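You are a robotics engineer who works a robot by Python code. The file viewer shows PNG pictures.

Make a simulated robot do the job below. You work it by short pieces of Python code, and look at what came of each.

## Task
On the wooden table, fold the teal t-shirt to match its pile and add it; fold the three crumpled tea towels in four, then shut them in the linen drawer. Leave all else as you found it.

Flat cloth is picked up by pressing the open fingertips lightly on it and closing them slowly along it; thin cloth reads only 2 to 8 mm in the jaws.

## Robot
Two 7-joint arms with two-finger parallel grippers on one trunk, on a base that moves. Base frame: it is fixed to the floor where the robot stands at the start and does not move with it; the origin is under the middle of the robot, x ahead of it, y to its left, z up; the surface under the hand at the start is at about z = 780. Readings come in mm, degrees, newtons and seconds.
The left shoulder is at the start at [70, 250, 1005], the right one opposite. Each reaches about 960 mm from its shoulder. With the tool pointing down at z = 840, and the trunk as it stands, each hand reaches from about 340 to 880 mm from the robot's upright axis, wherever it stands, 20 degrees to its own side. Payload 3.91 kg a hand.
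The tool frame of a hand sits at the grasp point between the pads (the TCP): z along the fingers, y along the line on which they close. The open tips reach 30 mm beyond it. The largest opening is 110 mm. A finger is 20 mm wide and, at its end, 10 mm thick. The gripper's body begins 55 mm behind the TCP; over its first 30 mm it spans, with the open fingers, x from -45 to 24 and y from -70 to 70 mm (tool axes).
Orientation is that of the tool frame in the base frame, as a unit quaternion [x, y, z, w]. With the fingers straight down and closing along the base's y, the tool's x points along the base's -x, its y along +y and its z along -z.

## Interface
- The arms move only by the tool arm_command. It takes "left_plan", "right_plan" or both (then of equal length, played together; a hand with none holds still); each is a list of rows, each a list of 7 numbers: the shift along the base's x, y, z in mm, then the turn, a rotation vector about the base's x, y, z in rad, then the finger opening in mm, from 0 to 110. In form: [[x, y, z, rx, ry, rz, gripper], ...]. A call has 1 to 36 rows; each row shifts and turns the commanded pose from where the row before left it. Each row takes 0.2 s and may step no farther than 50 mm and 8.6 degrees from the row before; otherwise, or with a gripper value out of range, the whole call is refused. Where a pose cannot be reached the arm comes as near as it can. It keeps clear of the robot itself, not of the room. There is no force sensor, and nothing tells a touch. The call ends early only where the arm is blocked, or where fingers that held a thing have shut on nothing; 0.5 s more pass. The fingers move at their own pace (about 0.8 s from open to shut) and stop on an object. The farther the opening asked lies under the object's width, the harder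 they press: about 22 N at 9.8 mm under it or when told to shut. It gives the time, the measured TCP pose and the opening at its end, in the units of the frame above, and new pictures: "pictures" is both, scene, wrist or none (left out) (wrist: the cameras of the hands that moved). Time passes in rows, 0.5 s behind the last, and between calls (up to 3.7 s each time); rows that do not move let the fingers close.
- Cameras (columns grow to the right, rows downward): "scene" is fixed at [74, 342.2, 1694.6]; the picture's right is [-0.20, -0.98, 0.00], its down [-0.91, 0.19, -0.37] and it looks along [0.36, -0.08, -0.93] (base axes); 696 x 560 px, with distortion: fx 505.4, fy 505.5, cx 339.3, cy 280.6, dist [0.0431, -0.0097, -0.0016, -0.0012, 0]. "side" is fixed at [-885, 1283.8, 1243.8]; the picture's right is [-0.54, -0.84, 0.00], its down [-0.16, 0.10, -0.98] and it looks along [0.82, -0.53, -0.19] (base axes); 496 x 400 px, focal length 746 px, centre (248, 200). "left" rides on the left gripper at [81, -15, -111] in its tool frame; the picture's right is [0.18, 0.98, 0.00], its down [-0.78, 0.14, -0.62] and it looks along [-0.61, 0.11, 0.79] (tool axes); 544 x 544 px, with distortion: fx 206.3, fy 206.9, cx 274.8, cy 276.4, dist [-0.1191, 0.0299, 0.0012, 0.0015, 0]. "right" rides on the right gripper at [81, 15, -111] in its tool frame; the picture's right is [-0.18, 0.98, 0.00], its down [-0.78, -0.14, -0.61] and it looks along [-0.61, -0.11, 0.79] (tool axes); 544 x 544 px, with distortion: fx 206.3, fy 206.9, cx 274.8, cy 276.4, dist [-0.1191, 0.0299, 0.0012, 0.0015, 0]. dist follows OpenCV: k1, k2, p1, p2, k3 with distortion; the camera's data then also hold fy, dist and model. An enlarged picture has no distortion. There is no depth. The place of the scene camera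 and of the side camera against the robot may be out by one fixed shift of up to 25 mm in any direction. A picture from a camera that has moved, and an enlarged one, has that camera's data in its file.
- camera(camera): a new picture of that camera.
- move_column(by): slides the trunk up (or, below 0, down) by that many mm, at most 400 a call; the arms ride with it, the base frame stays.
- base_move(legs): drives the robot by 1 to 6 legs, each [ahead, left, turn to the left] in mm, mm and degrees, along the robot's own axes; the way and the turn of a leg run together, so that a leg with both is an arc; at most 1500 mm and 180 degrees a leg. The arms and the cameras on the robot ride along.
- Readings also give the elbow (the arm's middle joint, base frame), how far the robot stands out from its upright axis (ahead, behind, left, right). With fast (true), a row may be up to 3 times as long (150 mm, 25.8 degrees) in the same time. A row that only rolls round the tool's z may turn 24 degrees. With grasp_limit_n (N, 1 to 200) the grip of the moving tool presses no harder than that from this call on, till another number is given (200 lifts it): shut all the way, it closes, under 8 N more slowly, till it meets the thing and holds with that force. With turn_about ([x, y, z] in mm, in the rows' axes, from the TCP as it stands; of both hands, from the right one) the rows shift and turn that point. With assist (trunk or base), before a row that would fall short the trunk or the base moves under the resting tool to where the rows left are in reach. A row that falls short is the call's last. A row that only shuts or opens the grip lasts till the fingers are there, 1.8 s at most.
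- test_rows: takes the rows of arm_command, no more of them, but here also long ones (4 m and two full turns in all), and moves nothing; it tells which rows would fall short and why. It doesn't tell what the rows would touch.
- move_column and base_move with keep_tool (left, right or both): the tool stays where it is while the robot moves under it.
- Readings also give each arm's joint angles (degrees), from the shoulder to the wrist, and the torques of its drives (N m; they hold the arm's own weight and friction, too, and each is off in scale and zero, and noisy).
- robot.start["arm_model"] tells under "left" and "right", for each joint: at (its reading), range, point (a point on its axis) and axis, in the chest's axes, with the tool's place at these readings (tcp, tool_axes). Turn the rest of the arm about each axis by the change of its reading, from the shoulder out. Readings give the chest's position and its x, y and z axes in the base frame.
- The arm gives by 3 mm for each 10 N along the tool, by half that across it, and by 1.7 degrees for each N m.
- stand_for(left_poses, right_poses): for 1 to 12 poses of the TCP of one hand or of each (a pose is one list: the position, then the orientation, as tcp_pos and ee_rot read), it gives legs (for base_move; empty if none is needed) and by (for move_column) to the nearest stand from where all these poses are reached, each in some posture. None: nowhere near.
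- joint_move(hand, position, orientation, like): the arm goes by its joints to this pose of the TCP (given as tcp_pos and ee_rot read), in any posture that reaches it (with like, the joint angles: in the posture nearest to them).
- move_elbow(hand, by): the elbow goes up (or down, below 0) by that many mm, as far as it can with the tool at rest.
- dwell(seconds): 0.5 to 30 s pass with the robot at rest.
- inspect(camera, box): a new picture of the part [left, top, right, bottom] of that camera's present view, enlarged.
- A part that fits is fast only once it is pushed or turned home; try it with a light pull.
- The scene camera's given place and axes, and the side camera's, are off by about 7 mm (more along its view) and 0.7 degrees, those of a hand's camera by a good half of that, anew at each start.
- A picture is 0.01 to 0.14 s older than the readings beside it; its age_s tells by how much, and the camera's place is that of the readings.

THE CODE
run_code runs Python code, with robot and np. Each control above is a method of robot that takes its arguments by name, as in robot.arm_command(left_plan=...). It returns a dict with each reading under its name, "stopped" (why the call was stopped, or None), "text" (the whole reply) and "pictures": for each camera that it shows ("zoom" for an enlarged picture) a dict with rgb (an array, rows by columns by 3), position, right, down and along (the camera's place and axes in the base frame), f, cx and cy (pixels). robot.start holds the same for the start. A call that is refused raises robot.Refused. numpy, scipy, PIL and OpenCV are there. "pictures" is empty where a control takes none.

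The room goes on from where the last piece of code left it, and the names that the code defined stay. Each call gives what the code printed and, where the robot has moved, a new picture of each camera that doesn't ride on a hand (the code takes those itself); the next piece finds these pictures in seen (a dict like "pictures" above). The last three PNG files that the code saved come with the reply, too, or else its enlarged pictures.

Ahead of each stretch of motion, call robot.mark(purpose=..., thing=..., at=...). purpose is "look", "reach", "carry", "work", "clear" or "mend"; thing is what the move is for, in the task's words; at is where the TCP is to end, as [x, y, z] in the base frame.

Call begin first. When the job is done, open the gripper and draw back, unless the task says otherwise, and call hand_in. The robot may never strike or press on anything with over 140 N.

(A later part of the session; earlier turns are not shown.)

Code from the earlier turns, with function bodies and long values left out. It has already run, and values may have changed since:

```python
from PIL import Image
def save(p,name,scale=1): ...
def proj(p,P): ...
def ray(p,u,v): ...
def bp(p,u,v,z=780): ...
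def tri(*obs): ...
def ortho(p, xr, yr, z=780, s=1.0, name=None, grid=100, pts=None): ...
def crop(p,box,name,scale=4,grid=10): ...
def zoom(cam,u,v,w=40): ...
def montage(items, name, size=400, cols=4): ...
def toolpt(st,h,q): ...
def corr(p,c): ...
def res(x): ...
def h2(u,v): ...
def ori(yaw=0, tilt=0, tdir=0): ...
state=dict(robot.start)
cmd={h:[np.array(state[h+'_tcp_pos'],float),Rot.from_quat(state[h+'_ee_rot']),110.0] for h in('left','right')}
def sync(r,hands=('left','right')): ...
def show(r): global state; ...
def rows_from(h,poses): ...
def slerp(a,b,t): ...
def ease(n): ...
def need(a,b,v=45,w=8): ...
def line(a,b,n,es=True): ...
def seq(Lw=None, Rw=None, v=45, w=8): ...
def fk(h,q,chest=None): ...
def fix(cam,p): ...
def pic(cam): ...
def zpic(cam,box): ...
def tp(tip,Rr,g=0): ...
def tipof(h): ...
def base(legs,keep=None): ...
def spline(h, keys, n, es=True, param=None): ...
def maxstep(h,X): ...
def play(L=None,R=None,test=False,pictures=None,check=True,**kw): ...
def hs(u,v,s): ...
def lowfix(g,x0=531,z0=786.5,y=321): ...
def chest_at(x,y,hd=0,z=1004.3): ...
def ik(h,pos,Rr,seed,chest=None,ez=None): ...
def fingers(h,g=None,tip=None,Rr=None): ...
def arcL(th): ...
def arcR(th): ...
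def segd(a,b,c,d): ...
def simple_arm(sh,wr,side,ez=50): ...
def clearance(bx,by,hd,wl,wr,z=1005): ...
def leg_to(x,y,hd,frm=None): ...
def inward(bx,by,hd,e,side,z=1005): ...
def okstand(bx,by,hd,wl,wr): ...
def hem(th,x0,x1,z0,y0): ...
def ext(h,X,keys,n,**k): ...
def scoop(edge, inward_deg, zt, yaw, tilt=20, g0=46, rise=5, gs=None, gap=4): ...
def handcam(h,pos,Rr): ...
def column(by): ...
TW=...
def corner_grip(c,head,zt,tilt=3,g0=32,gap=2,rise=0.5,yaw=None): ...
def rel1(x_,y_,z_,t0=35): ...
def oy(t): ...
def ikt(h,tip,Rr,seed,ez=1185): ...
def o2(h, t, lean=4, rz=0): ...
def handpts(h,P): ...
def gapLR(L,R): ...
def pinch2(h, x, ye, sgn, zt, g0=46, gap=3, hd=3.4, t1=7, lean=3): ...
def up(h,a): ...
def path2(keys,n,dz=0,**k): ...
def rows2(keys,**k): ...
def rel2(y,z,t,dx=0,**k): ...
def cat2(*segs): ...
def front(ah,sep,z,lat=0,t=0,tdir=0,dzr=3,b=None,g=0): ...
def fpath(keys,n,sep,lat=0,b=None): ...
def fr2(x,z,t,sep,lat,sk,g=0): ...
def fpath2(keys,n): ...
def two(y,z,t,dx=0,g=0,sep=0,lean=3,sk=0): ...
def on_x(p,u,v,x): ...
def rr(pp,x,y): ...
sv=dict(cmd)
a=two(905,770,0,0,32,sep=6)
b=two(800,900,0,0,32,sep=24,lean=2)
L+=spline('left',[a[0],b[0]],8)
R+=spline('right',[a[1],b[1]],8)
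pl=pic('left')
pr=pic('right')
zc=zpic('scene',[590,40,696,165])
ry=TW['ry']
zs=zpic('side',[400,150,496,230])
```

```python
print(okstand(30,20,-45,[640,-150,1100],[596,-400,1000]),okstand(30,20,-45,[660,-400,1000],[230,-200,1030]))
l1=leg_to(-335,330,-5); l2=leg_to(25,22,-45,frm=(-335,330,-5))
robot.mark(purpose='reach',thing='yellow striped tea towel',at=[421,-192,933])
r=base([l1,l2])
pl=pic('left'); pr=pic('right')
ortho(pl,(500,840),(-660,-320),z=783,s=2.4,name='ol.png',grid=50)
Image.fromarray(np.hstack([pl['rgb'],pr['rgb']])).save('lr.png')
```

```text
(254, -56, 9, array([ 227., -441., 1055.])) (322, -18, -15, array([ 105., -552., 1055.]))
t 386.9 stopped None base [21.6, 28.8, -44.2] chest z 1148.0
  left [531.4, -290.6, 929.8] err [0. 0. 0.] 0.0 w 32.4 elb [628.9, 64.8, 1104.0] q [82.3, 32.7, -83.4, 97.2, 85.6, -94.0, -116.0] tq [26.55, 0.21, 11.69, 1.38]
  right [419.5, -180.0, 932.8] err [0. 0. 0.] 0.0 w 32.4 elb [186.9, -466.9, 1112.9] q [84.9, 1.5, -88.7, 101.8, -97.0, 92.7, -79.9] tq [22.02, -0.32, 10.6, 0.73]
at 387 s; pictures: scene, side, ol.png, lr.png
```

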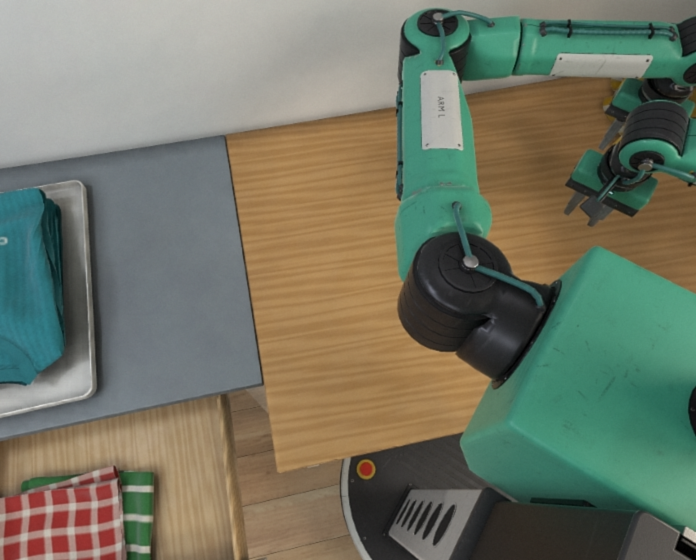

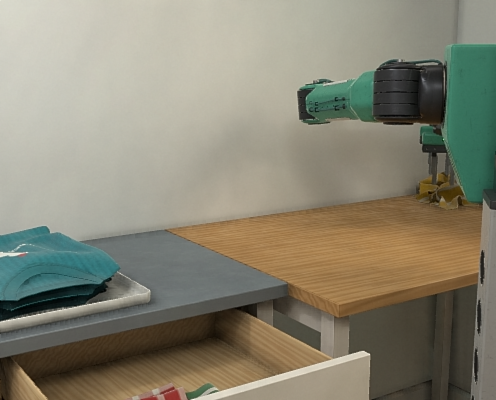

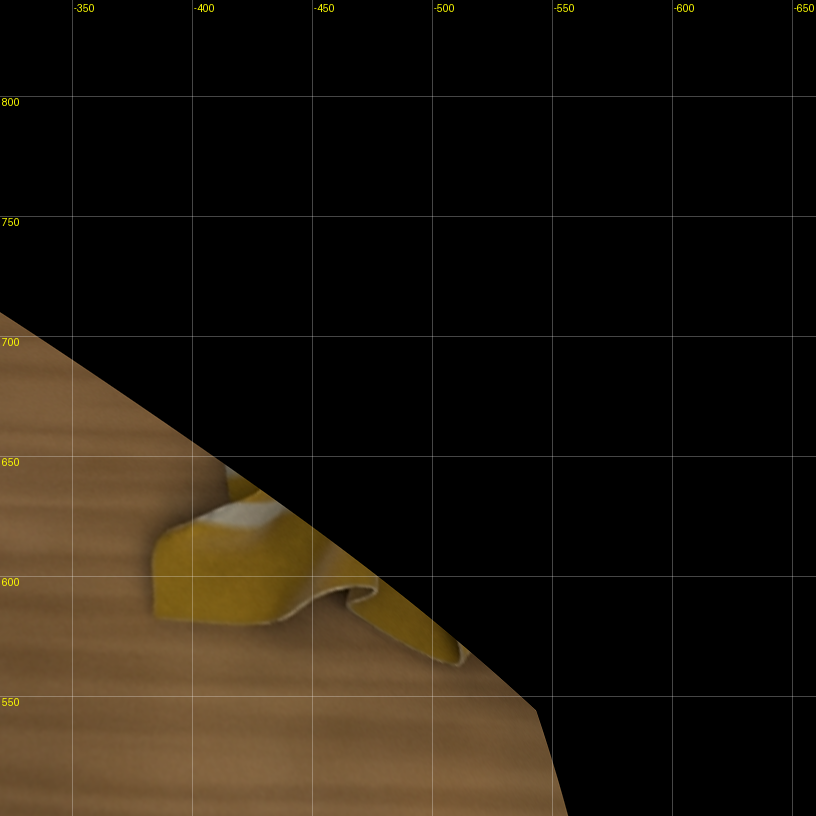

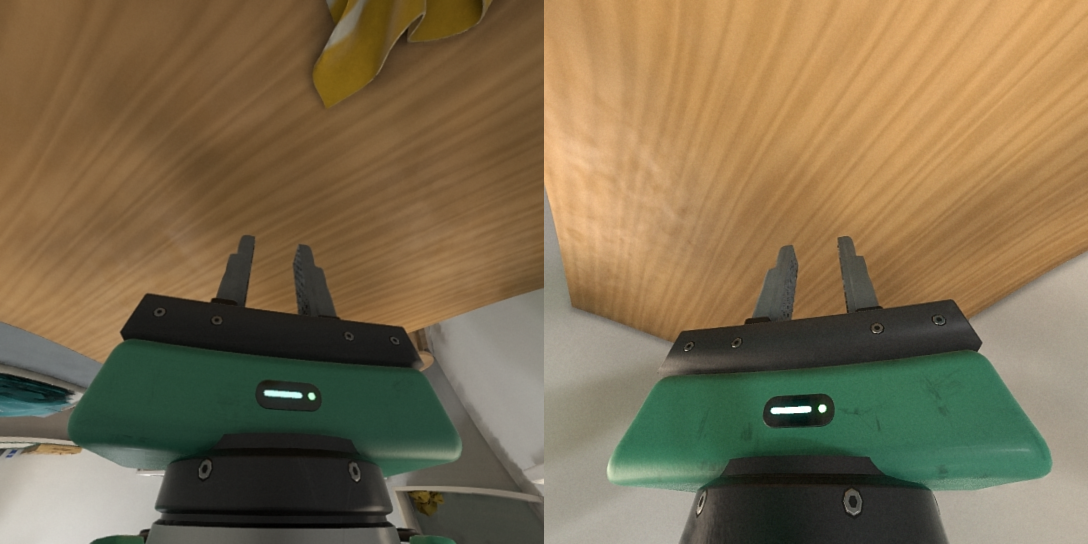

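```python
aR,cR=corner_grip((594,-385),270,779.8,tilt=2.4,g0=34)
L=spline('left',[tp([610,-245,908],ori(-215),33),tp([655,-175,915],ori(-205),34)],11); L+=[L[-1]]*10
R=spline('right',[tp([425,-265,898],ori(-95),33),tp([510,-365,875],ori(-150),34),aR(34,50)],21)
print(gapLR(L,R),maxstep('right',R))
assert min(gapLR(L,R))>45
robot.mark(purpose='reach',thing='yellow striped tea towel (near corner)',at=list(aR(34)[0]))
r=play(L,R)
pr=pic('right'); ortho(pr,(550,670),(-470,-350),z=782,s=5,name='or.png',grid=20,pts=fingers('right')); save(pr,'r.png',1.4)
```

```text
[68, 65, 49, 51, 37, 39, 63, 65, 76, 96, 85, 68, 61, 68, 86, 91, 101, 99, 102, 99, 100] (np.float64(25.4), np.float64(6.8))
Traceback (most recent call last):
  File "code146", line 5, in <module>
    assert min(gapLR(L,R))>45
           ^^^^^^^^^^^^^^^^^^
AssertionError
at 387 s; pictures: none, as the robot has not moved
```

```python
L=spline('left',[tp([610,-255,908],ori(-215),33),tp([665,-150,915],ori(-205),34)],8); L+=[L[-1]]*14
R=spline('right',[tp([405,-270,898],ori(-92),33),tp([500,-375,875],ori(-150),34),aR(34,50)],21); R=[tuple(cmd['right'])]+R
print(gapLR(L,R),maxstep('right',R),maxstep('left',L))
assert min(gapLR(L,R))>45
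robot.mark(purpose='reach',thing='yellow striped tea towel (near corner)',at=list(aR(34)[0]))
r=play(L,R)
pr=pic('right'); ortho(pr,(550,670),(-470,-350),z=782,s=5,name='or.png',grid=20,pts=fingers('right')); save(pr,'r.png',1.4)
```

```text
[79, 89, 82, 81, 77, 97, 120, 128, 134, 141, 133, 118, 108, 105, 112, 125, 131, 138, 133, 131, 125, 123] (np.float64(27.2), np.float64(6.8)) (np.float64(32.4), np.float64(3.3))
t 392.5 stopped None base [21.6, 28.9, -44.2] chest z 1148.8
  left [664.6, -149.5, 945.3] err [-0.4  0.5  0.3] 0.3 w 32.4 elb [638.0, 222.9, 1116.1] q [81.4, 55.4, -80.1, 101.5, 85.6, -93.4, -115.2] tq [22.37, 1.91, 11.78, 0.75]
  right [592.5, -399.1, 861.0] err [-1.5 -0.4  0.5] 0.3 w 32.4 elb [220.0, -419.0, 1080.9] q [79.9, -6.8, -86.3, 45.2, -103.3, 86.8, 8.1] tq [29.89, -1.89, 6.44, 2.08]
at 393 s; pictures: scene, side, or.png, r.png
```

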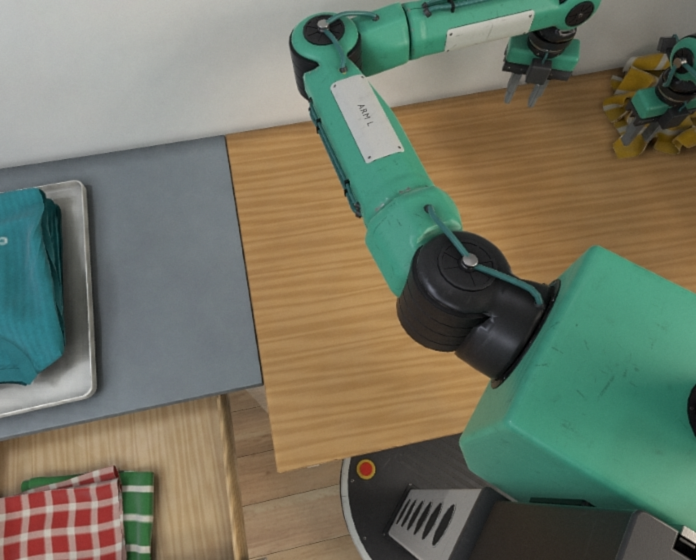

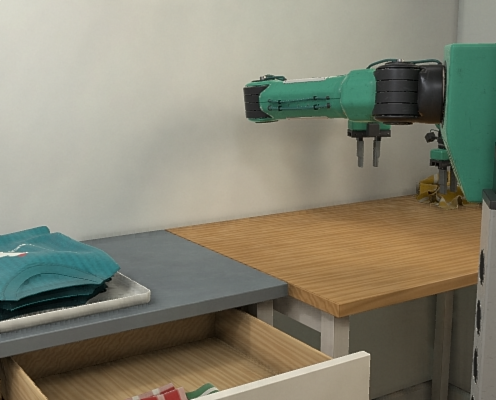

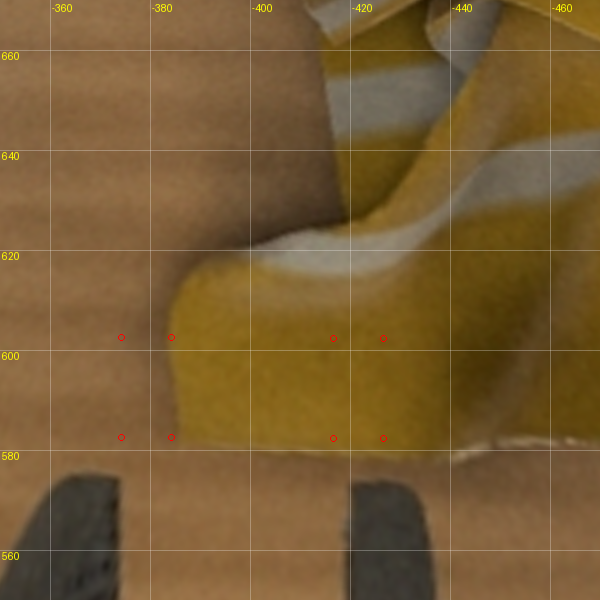

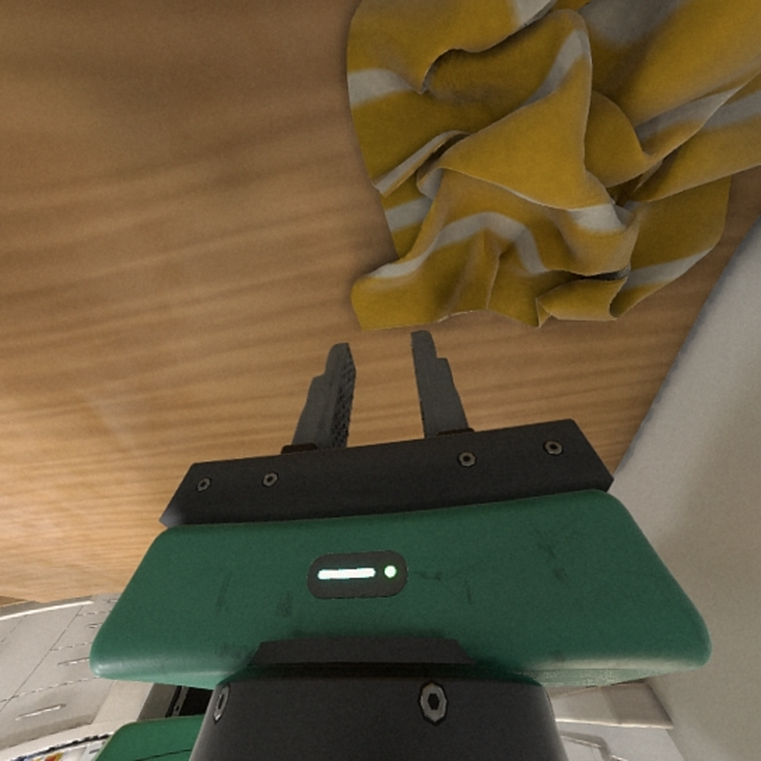

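```python
aR,cR=corner_grip((592.5,-385),270,780,tilt=2.4,g0=34)
R=line(cmd['right'],aR(34,7),4)+[aR(34,2),aR(34)]
r=play(None,R+cR)
save(zpic('right',[180,150,380,350]),'zr.png')
```

```text
t 394.8 stopped None base [21.6, 28.9, -44.2] chest z 1148.7
  left [664.8, -149.2, 945.1] err [-0.2  0.8  0.1] 0.3 w 32.4 elb [637.9, 221.8, 1116.1] q [81.4, 55.4, -80.1, 101.3, 85.6, -93.3, -115.3] tq [23.67, 2.22, 11.64, 0.53]
  right [591.7, -409.4, 813.1] err [-0.8  0.5  2.5] 0.3 w 4.1 elb [221.1, -409.0, 1059.1] q [76.6, -7.9, -87.8, 40.3, -104.4, 82.6, 4.9] tq [26.37, -0.35, 4.77, 1.41]
at 395 s; pictures: scene, side, zr.png
```

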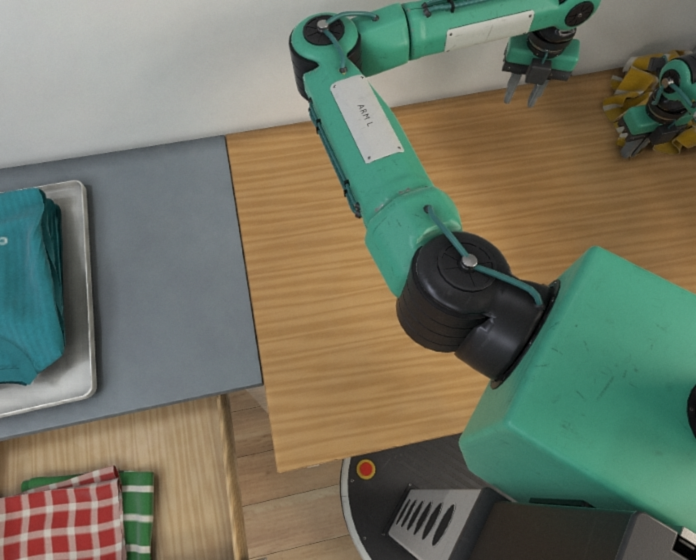

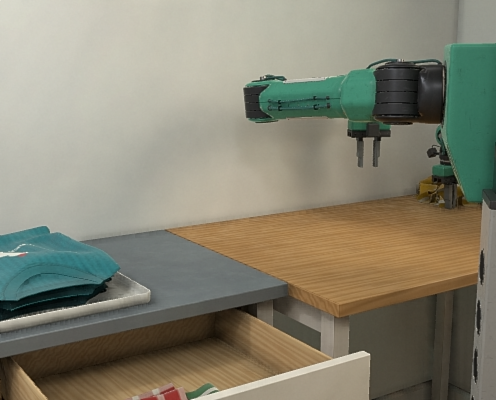

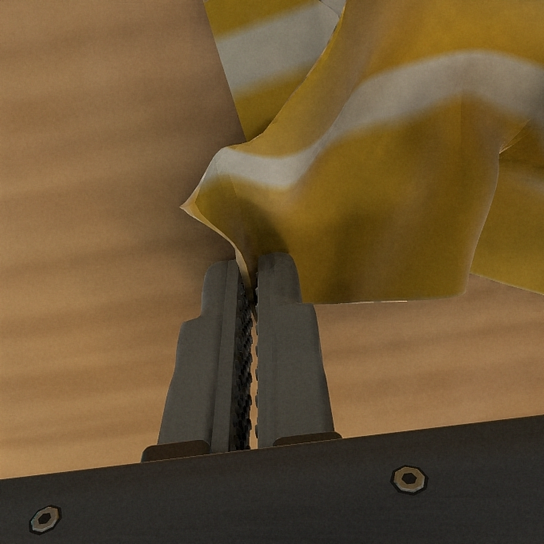

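```python
R=spline('right',[tp([565,-395,800],ori(-184),0),tp([420,-305,806],ori(-198),0),tp([275,-222,808],ori(-207),0)],16); print(maxstep('right',R))
robot.mark(purpose='work',thing='yellow striped tea towel: draw its edge out',at=list(R[-1][0]))
r=play(None,R)
zc=zpic('scene',[496,30,696,280]); save(zc,'zc.png',1.5)
ortho(pic('scene'),(250,840),(-660,-150),z=784,s=1.6,name='a.png',grid=50)
Image.fromarray(np.hstack([pic('left')['rgb'],pic('right')['rgb']])).save('lr.png')
```

```text
(np.float64(25.8), np.float64(3.1))
t 398.6 stopped None base [21.6, 28.9, -44.2] chest z 1147.8
  left [665.0, -149.5, 945.0] err [0.  0.5 0. ] 0.3 w 32.4 elb [637.9, 223.0, 1115.0] q [81.4, 55.4, -80.1, 101.2, 85.7, -93.4, -115.4] tq [22.98, 1.27, 11.55, 0.65]
  right [273.7, -222.4, 838.2] err [-1.3 -0.4  0.2] 0.1 w 2.4 elb [63.9, -526.9, 999.0] q [67.0, 20.1, -89.5, 124.5, -112.2, 96.0, 86.0] tq [19.45, -0.14, 9.1, 2.79]
at 399 s; pictures: scene, side, zc.png, a.png, lr.png
```

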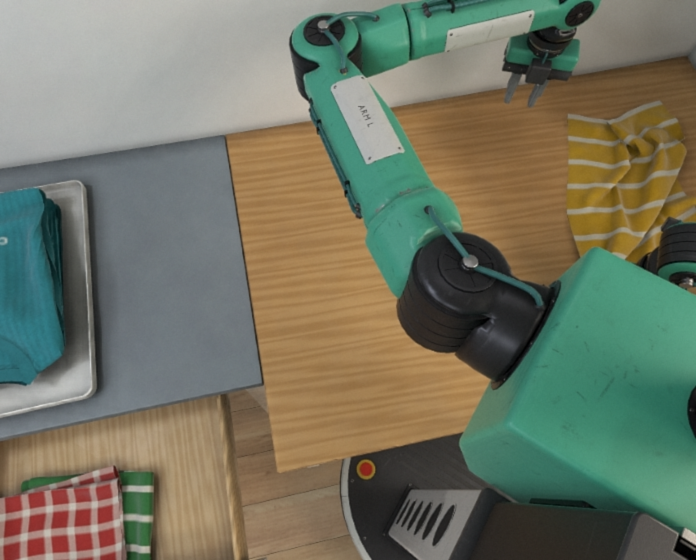

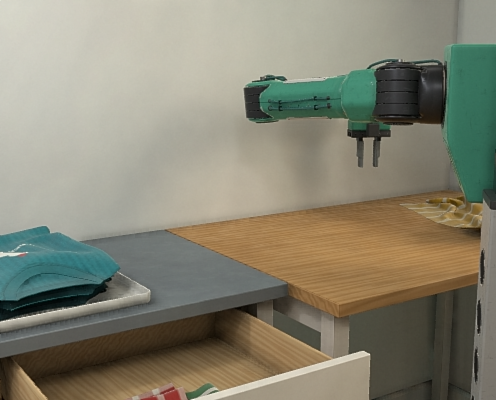

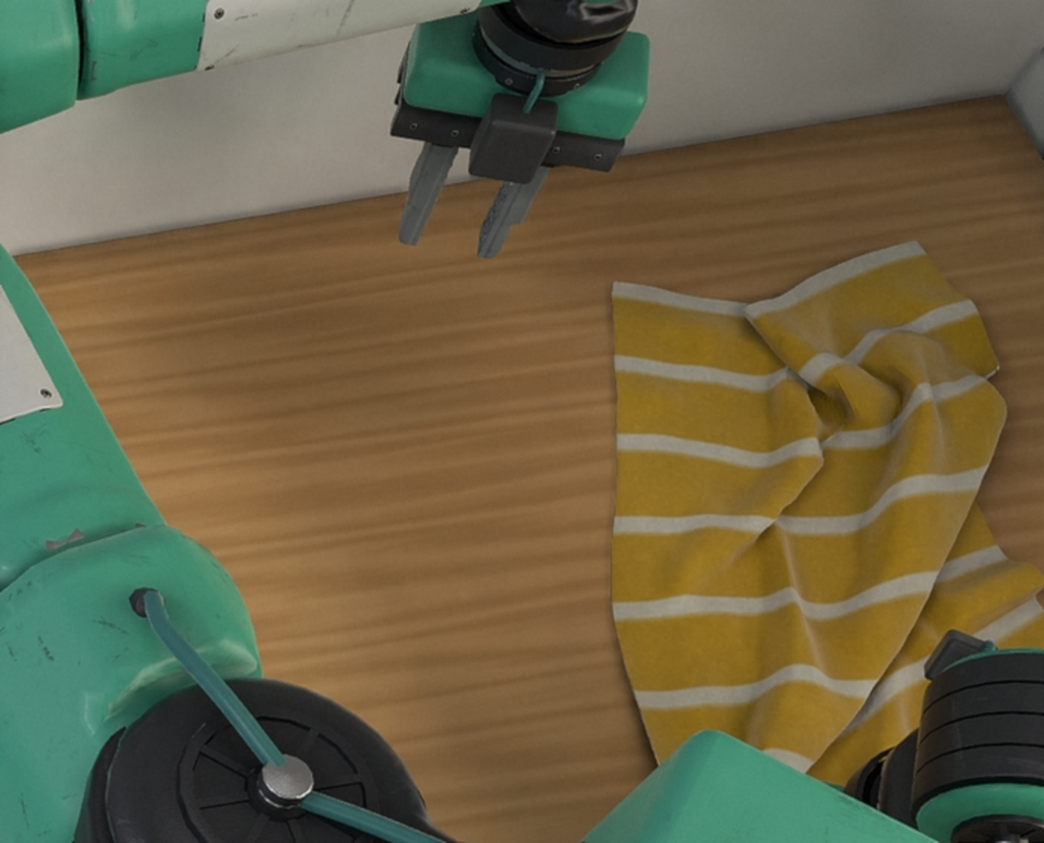

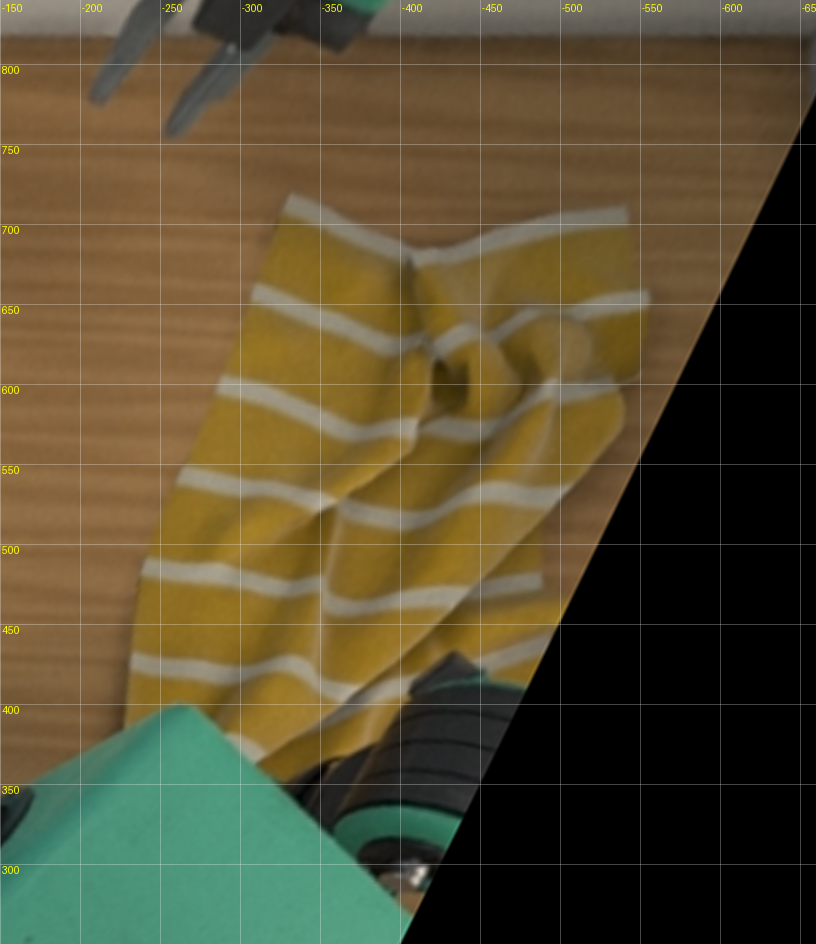

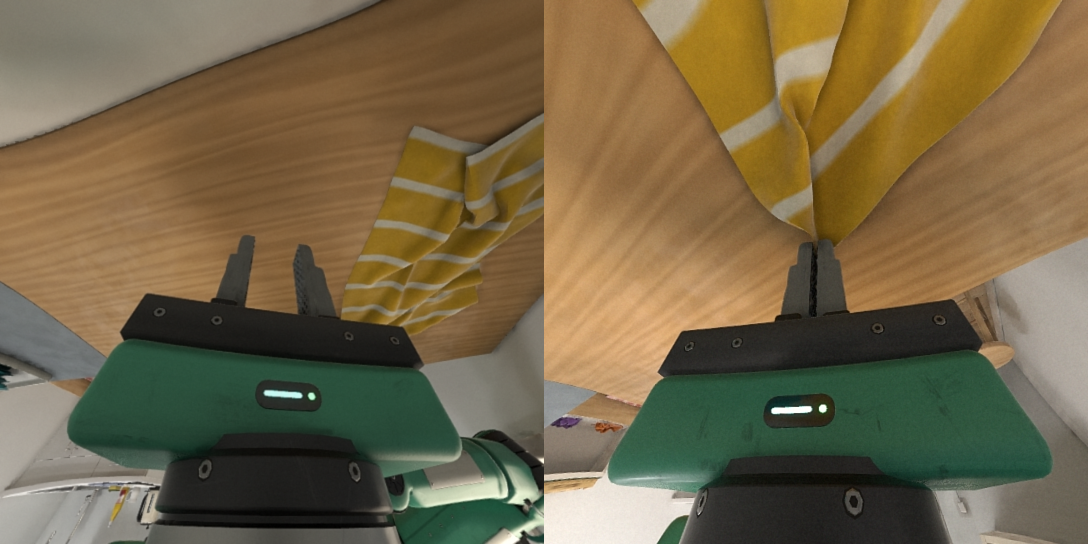

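```python
aL,cL=corner_grip((681,-315),250,776.3,tilt=2.4,g0=34)
L=spline('left',[tp([672,-260,880],ori(-202),34),aL(34,48)],8)
R=line(cmd['right'],tp([246,-213,808],ori(-207),0),4)
robot.mark(purpose='reach',thing='yellow striped tea towel (far corner)',at=list(aL(34)[0]))
r=play(L,R)
pl=pic('left'); ortho(pl,(630,750),(-390,-270),z=782,s=5,name='ol.png',grid=20,pts=fingers('left'))
```

```text
t 401.3 stopped None base [21.5, 28.9, -44.2] chest z 1148.0
  left [676.0, -327.6, 854.8] err [-0.3  0.3 -0.2] 0.2 w 32.4 elb [618.9, 49.0, 1071.0] q [77.1, 29.7, -82.7, 70.2, 80.2, -84.5, -115.7] tq [30.62, 1.32, 10.6, 1.35]
  right [245.4, -214.3, 837.9] err [-0.6 -1.3 -0.1] 0.1 w 2.4 elb [55.1, -529.1, 994.1] q [66.0, 21.4, -90.5, 129.2, -113.4, 96.8, 89.3] tq [17.81, -0.93, 8.37, 3.64]
at 401 s; pictures: scene, side, ol.png
```

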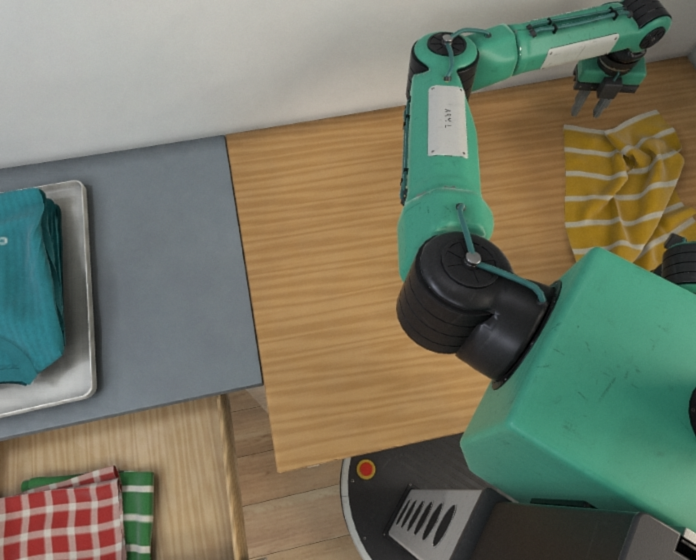

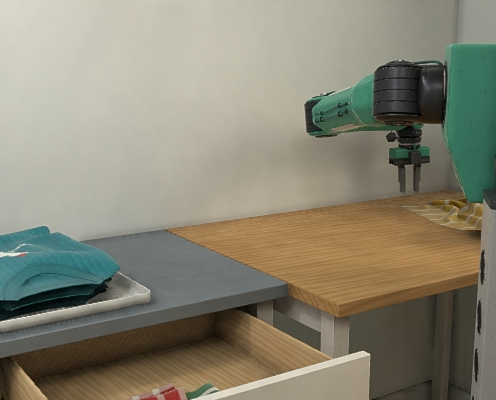

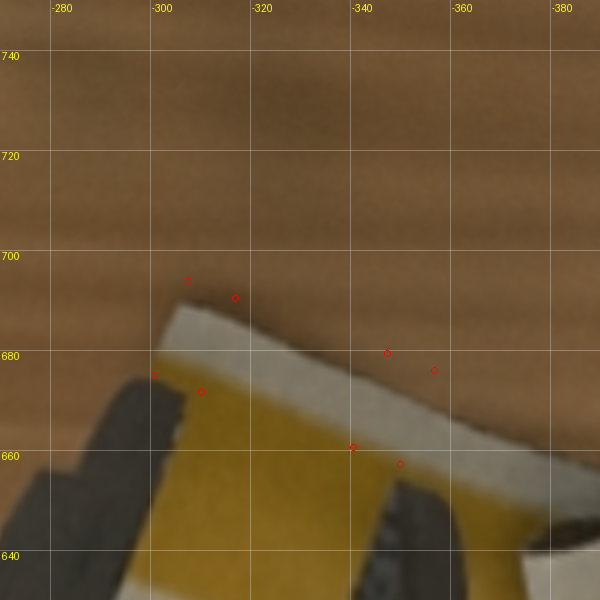

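```python
aL,cL=corner_grip((678.5,-301),249,776.3,tilt=2.4,g0=34)
L=line(cmd['left'],aL(34,7),4)+[aL(34,2),aL(34)]
r=play(L+cL)
save(zpic('left',[180,150,380,350]),'zl.png')
```

```text
t 403.8 stopped None base [21.6, 28.9, -44.2] chest z 1148.1
  left [669.4, -323.7, 809.6] err [-0.2  0.6  2.7] 0.3 w 2.9 elb [614.8, 50.1, 1051.0] q [74.0, 29.3, -84.4, 69.6, 78.7, -80.5, -116.5] tq [25.91, 0.08, 8.33, 0.65]
  right [244.8, -213.5, 837.7] err [-1.2 -0.5 -0.3] 0.1 w 2.4 elb [54.0, -528.9, 993.0] q [65.9, 21.4, -90.5, 129.1, -113.5, 96.7, 89.3] tq [17.99, -0.26, 8.19, 3.7]
at 404 s; pictures: scene, side, zl.png
```

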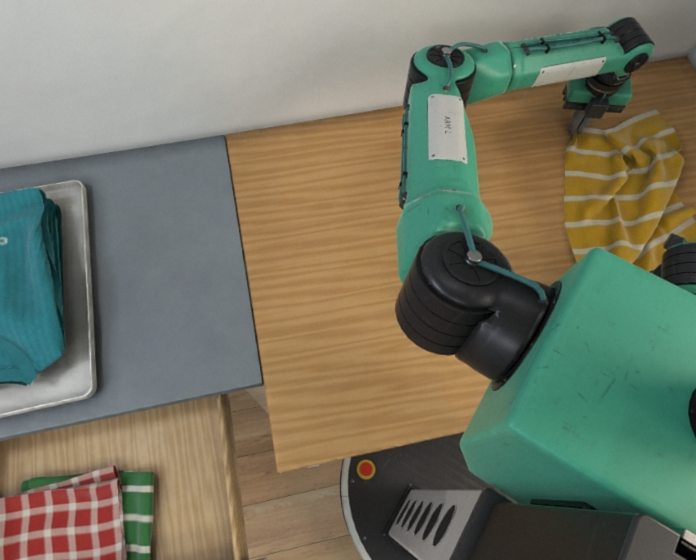

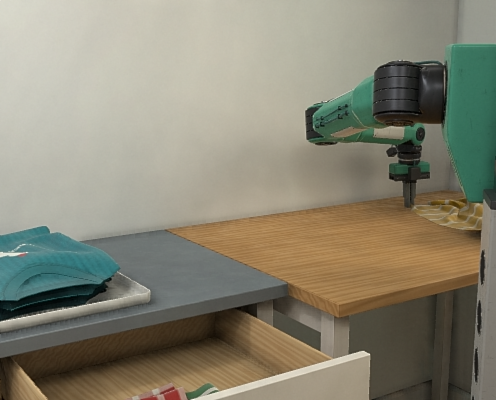

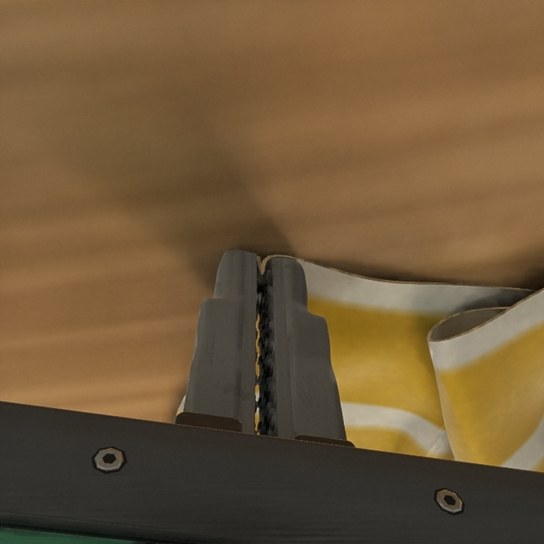

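```python
a,b=front(490,400,1165,lat=70)
L=spline('left',[tp([655,-305,860],ori(-195),0),tp([610,-200,1020],ori(-165),0),a],17)
R=spline('right',[tp([248,-220,875],ori(-198),0),tp([262,-315,1025],ori(-165),0),b],17)
print(maxstep('left',L),maxstep('right',R),[round(np.linalg.norm(l[0]-r_[0])) for l,r_ in zip(L,R)])
q=np.array(state['right_joint angles']); print(ik('right',b[0],b[1],np.array([118,40,-89,105,-62,101,-20.]),ez=1290)[2][3].round())
robot.mark(purpose='work',thing='yellow striped tea towel: open it out',at=list(a[0]))
r=play(L,R)
save(zpic('side',[296,0,496,260]),'z.png',1.3)
Image.fromarray(np.hstack([pic('left')['rgb'],pic('right')['rgb']])).save('lr.png')
```

```text
(np.float64(29.2), np.float64(5.1)) (np.float64(26.9), np.float64(4.8)) [436, 429, 420, 411, 400, 389, 380, 373, 369, 368, 368, 370, 374, 379, 386, 395, 400]
[ -37. -566. 1290.]
t 407.7 stopped None base [21.5, 28.9, -44.2] chest z 1148.2
  left [560.6, -118.6, 1195.3] err [-0.5  0.5  0.3] 0.2 w 2.9 elb [619.0, 229.9, 1269.9] q [118.6, 53.7, -88.6, 108.5, 114.6, -107.1, -31.0] tq [19.04, -5.11, 10.25, -2.75]
  right [282.0, -406.3, 1197.7] err [-0.3 -0.4 -0.3] 0.4 w 2.4 elb [-41.9, -562.8, 1297.1] q [116.0, 36.0, -85.1, 105.5, -63.9, 103.3, -16.6] tq [21.41, -1.36, 9.45, -3.79]
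at 408 s; pictures: scene, side, z.png, lr.png
```

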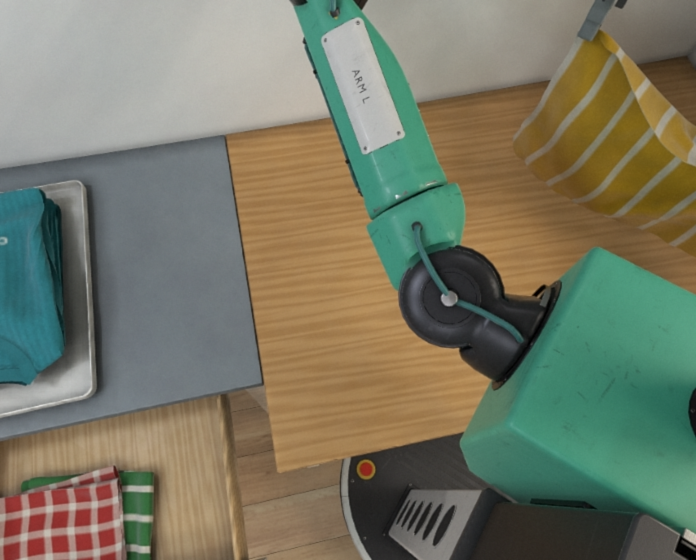

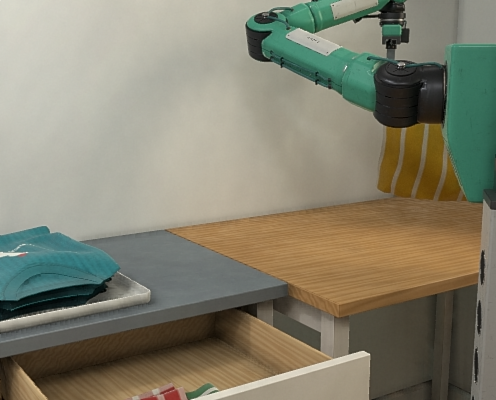

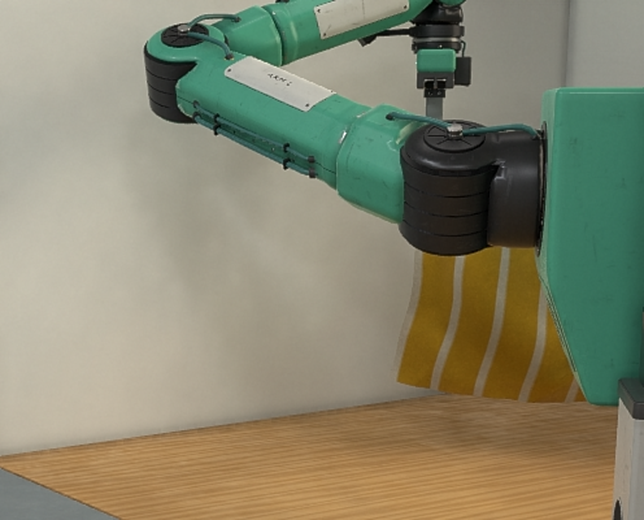

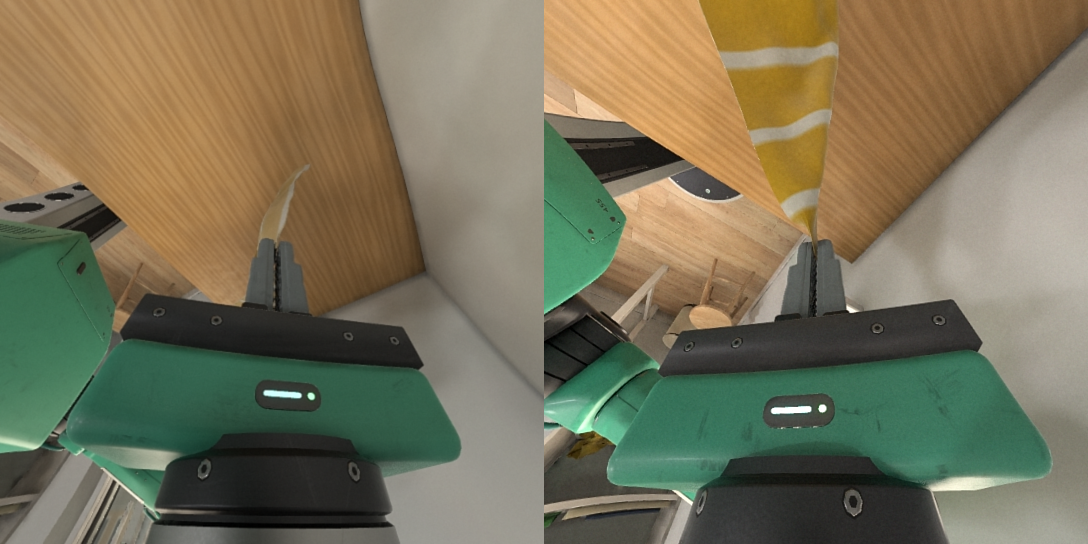

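```python
robot.mark(purpose='carry',thing='yellow striped tea towel to the middle of the table',at=[353,375,1195])
r=base([leg_to(-137,106,0)])
bx,by,bh=state['robot x, y, heading']; B0=(bx,by-8,0)
a,b=front(415,440,1122,b=B0)
robot.mark(purpose='work',thing='yellow striped tea towel: spread it',at=list(a[0]))
r=play(line(cmd['left'],a,7),line(cmd['right'],b,7))
zs=zpic('side',[286,60,496,280]); save(zs,'z.png',1.5)
zc=zpic('scene',[200,180,696,430]); save(zc,'zc.png',1.6)
```

```text
t 410.8 stopped None base [-144.9, 111.4, 0.6] chest z 1148.2
  left [345.0, 384.5, 1195.1] err [0. 0. 0.] 0.0 w 2.9 elb [141.0, 672.9, 1270.0] q [118.6, 53.6, -88.6, 108.7, 114.4, -107.2, -31.0] tq [19.33, -4.96, 10.27, -2.7]
  right [348.9, -16.4, 1198.1] err [0. 0. 0.] 0.0 w 2.4 elb [229.0, -356.0, 1296.9] q [116.0, 36.0, -85.0, 105.6, -64.0, 103.3, -16.3] tq [20.39, -1.69, 8.17, -3.9]
t 413.1 stopped None base [-144.8, 111.4, 0.6] chest z 1147.7
  left [269.9, 322.5, 1151.5] err [-0.2 -0.9 -0.5] 0.2 w 2.9 elb [149.0, 665.9, 1272.0] q [118.2, 52.2, -88.3, 124.1, 117.8, -99.8, -15.9] tq [18.6, -3.62, 9.83, -2.88]
  right [270.4, -117.7, 1154.5] err [ 0.3 -1.1 -0.5] 0.4 w 2.4 elb [148.0, -456.0, 1253.0] q [115.1, 55.4, -84.0, 124.7, -62.8, 103.3, -16.6] tq [16.28, -4.29, 8.34, -4.36]
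at 413 s; pictures: scene, side, z.png, zc.png
```

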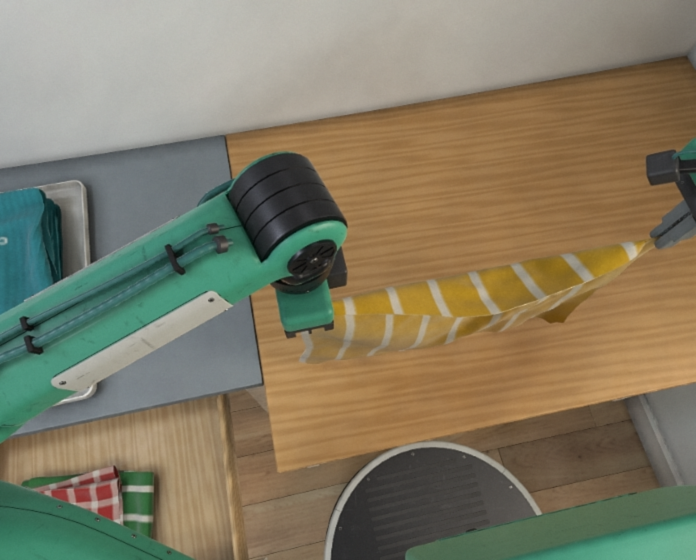

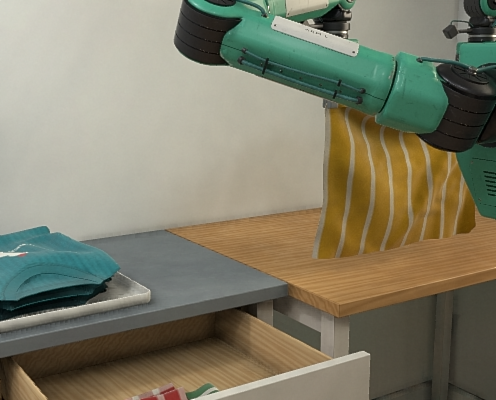

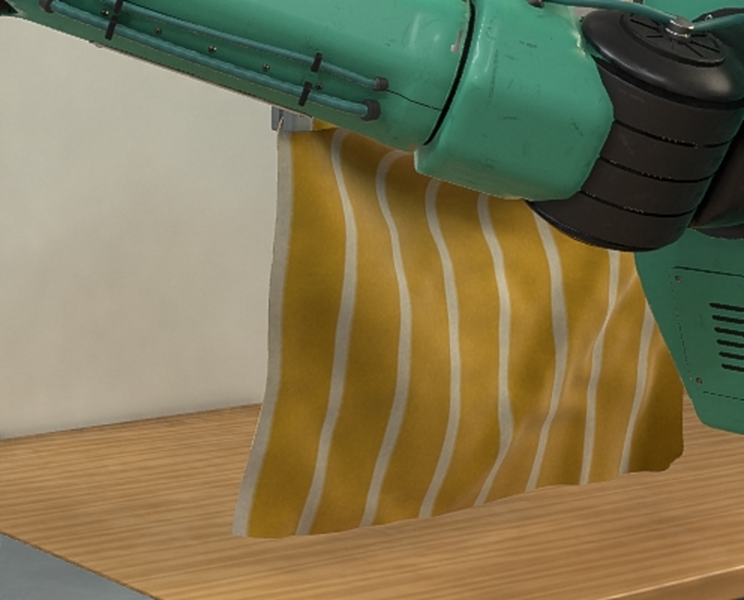

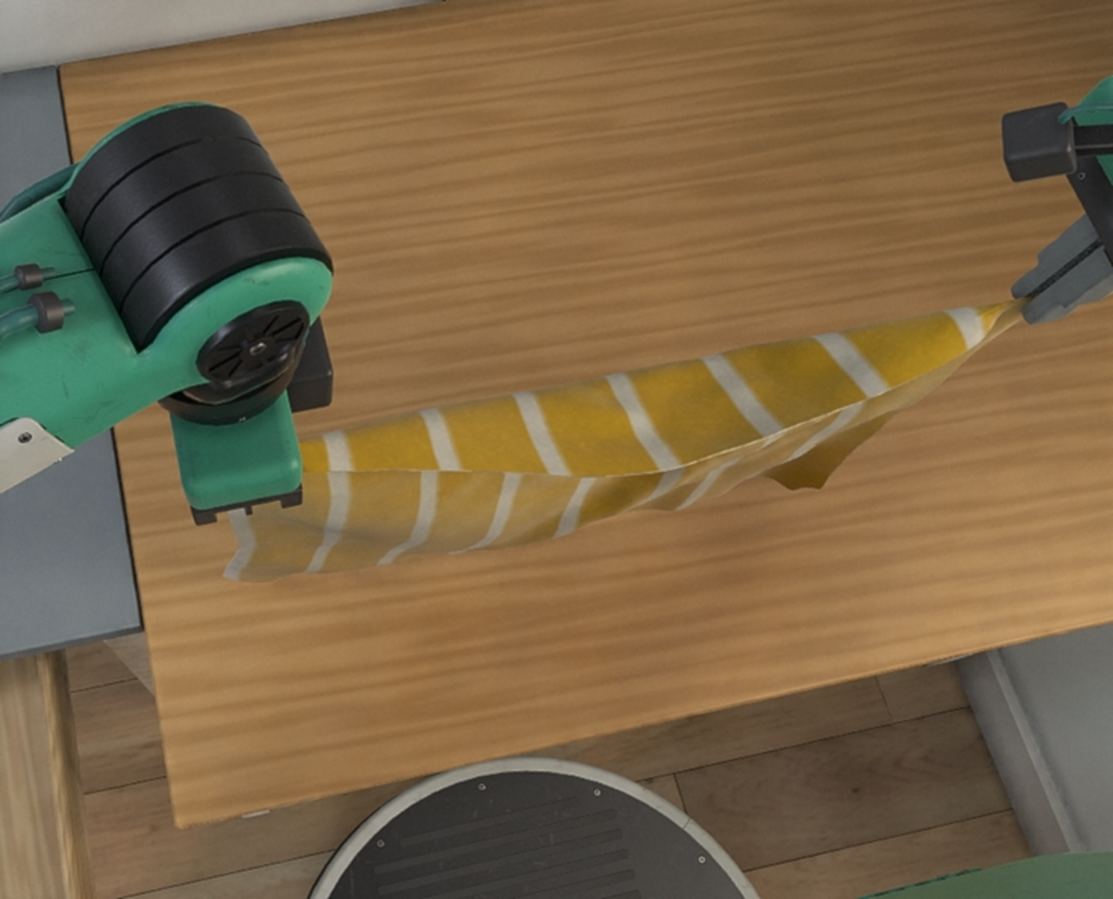

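```python
tl=np.array(state['left_tcp_pos'])-[0,0,30]; tr_=np.array(state['right_tcp_pos'])-[0,0,30]
B,e=tri((zs,233/1.5,535/1.5),(zc,223/1.6,578/1.6)); print(B,e,tl[2]-B[2])
z2=zpic('side',[430,190,496,250]); save(z2,'z.png',1.3); z3=zpic('scene',[510,280,600,340]); save(z3,'zc.png',1.2)
for s_ in((668,471),(683,455)):
    B,e=tri((zs,s_[0]/1.5,s_[1]/1.5),(zc,820/1.6,489/1.6)); print(B,e,tr_[2]-B[2])
save(zpic('right',[180,60,380,300]),'zr.png')
```

```text
[285.537 351.167 819.431] [3.7, 3.7] 302.06856544069456
[ 265.901 -121.982  812.795] [10.9, 10.9] 311.70513746243216
[ 257.792 -119.512  828.081] [3.7, 3.7] 296.4190527513855
at 417 s; pictures: z.png, zc.png, zr.png
```

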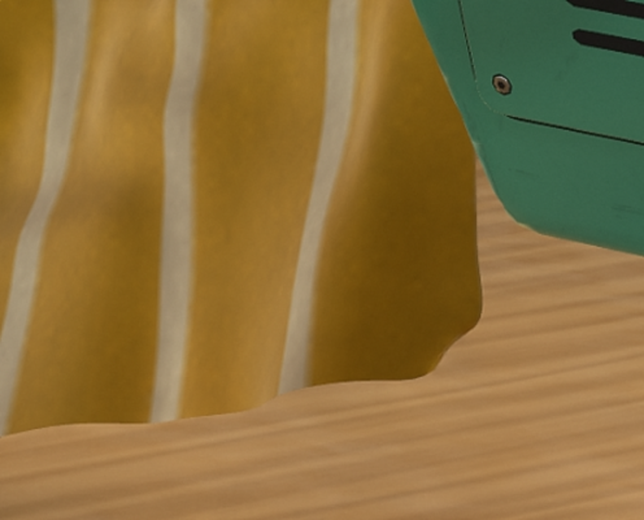

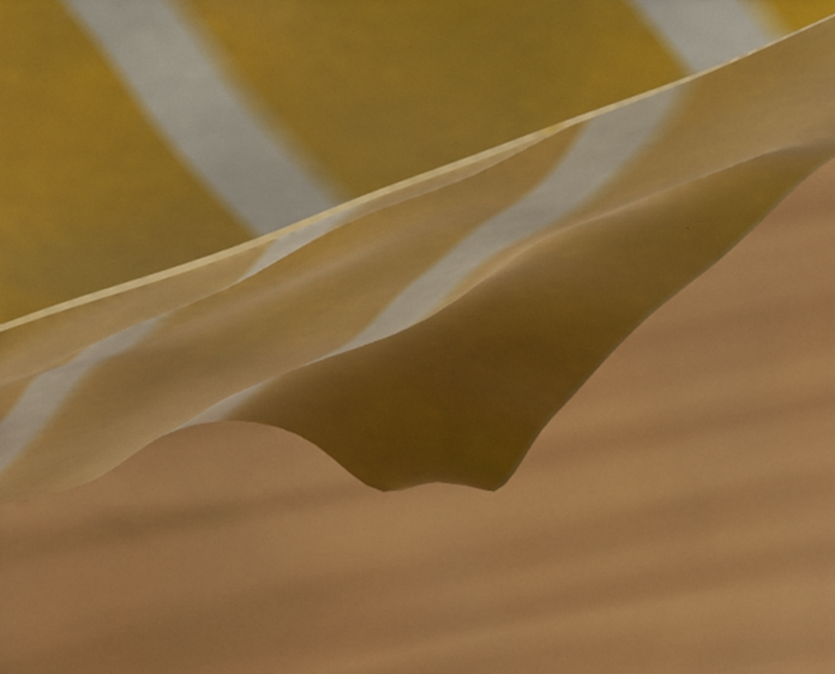

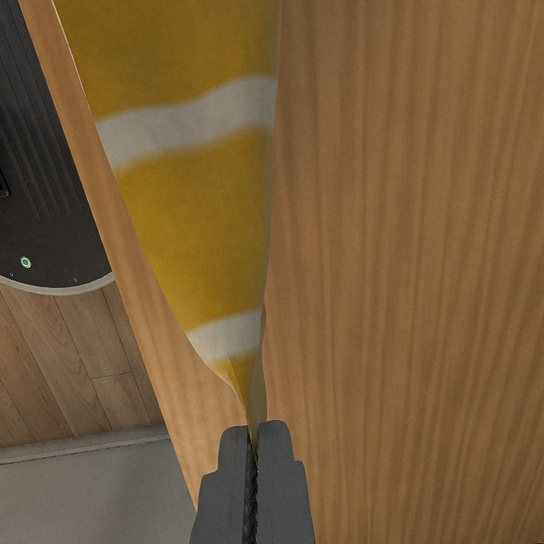

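```python
x0,z0=250,1087
a,b=front(x0-B0[0],451,z0+9,b=B0)
L=line(cmd['left'],a,3); R=line(cmd['right'],b,3)
sv=dict(cmd); cmd['left']=list(a); cmd['right']=list(b)
l,r_=fpath([(x0+30,z0-6,0),(x0+80,z0-45,0),(x0+175,z0-125,0),(x0+275,z0-190,0)],14,451); cmd.update(sv)
robot.mark(purpose='work',thing='yellow striped tea towel: lay it out',at=list(l[-1][0]))
r=play(L+l,R+r_)
ps=pic('scene'); ortho(ps,(200,600),(-180,420),z=782,s=1.7,name='o.png',grid=50)
save(zpic('side',[260,130,490,290]),'z.png',1.5)
```

```text
t 420.4 stopped None base [-144.8, 111.4, 0.6] chest z 1149.9
  left [524.9, 328.2, 926.6] err [-0.1 -0.7 -0.4] 0.3 w 2.9 elb [255.1, 582.1, 1168.0] q [93.6, 36.0, -100.0, 84.0, 93.5, -82.4, -43.1] tq [27.8, -0.14, 11.64, -0.81]
  right [524.7, -122.7, 930.3] err [-0.3 -0.6  0.3] 0.2 w 2.4 elb [250.2, -374.9, 1155.1] q [91.2, 39.4, -95.9, 85.2, -88.8, 84.8, -43.8] tq [26.33, -0.21, 10.7, -0.47]
at 421 s; pictures: scene, side, o.png, z.png
```

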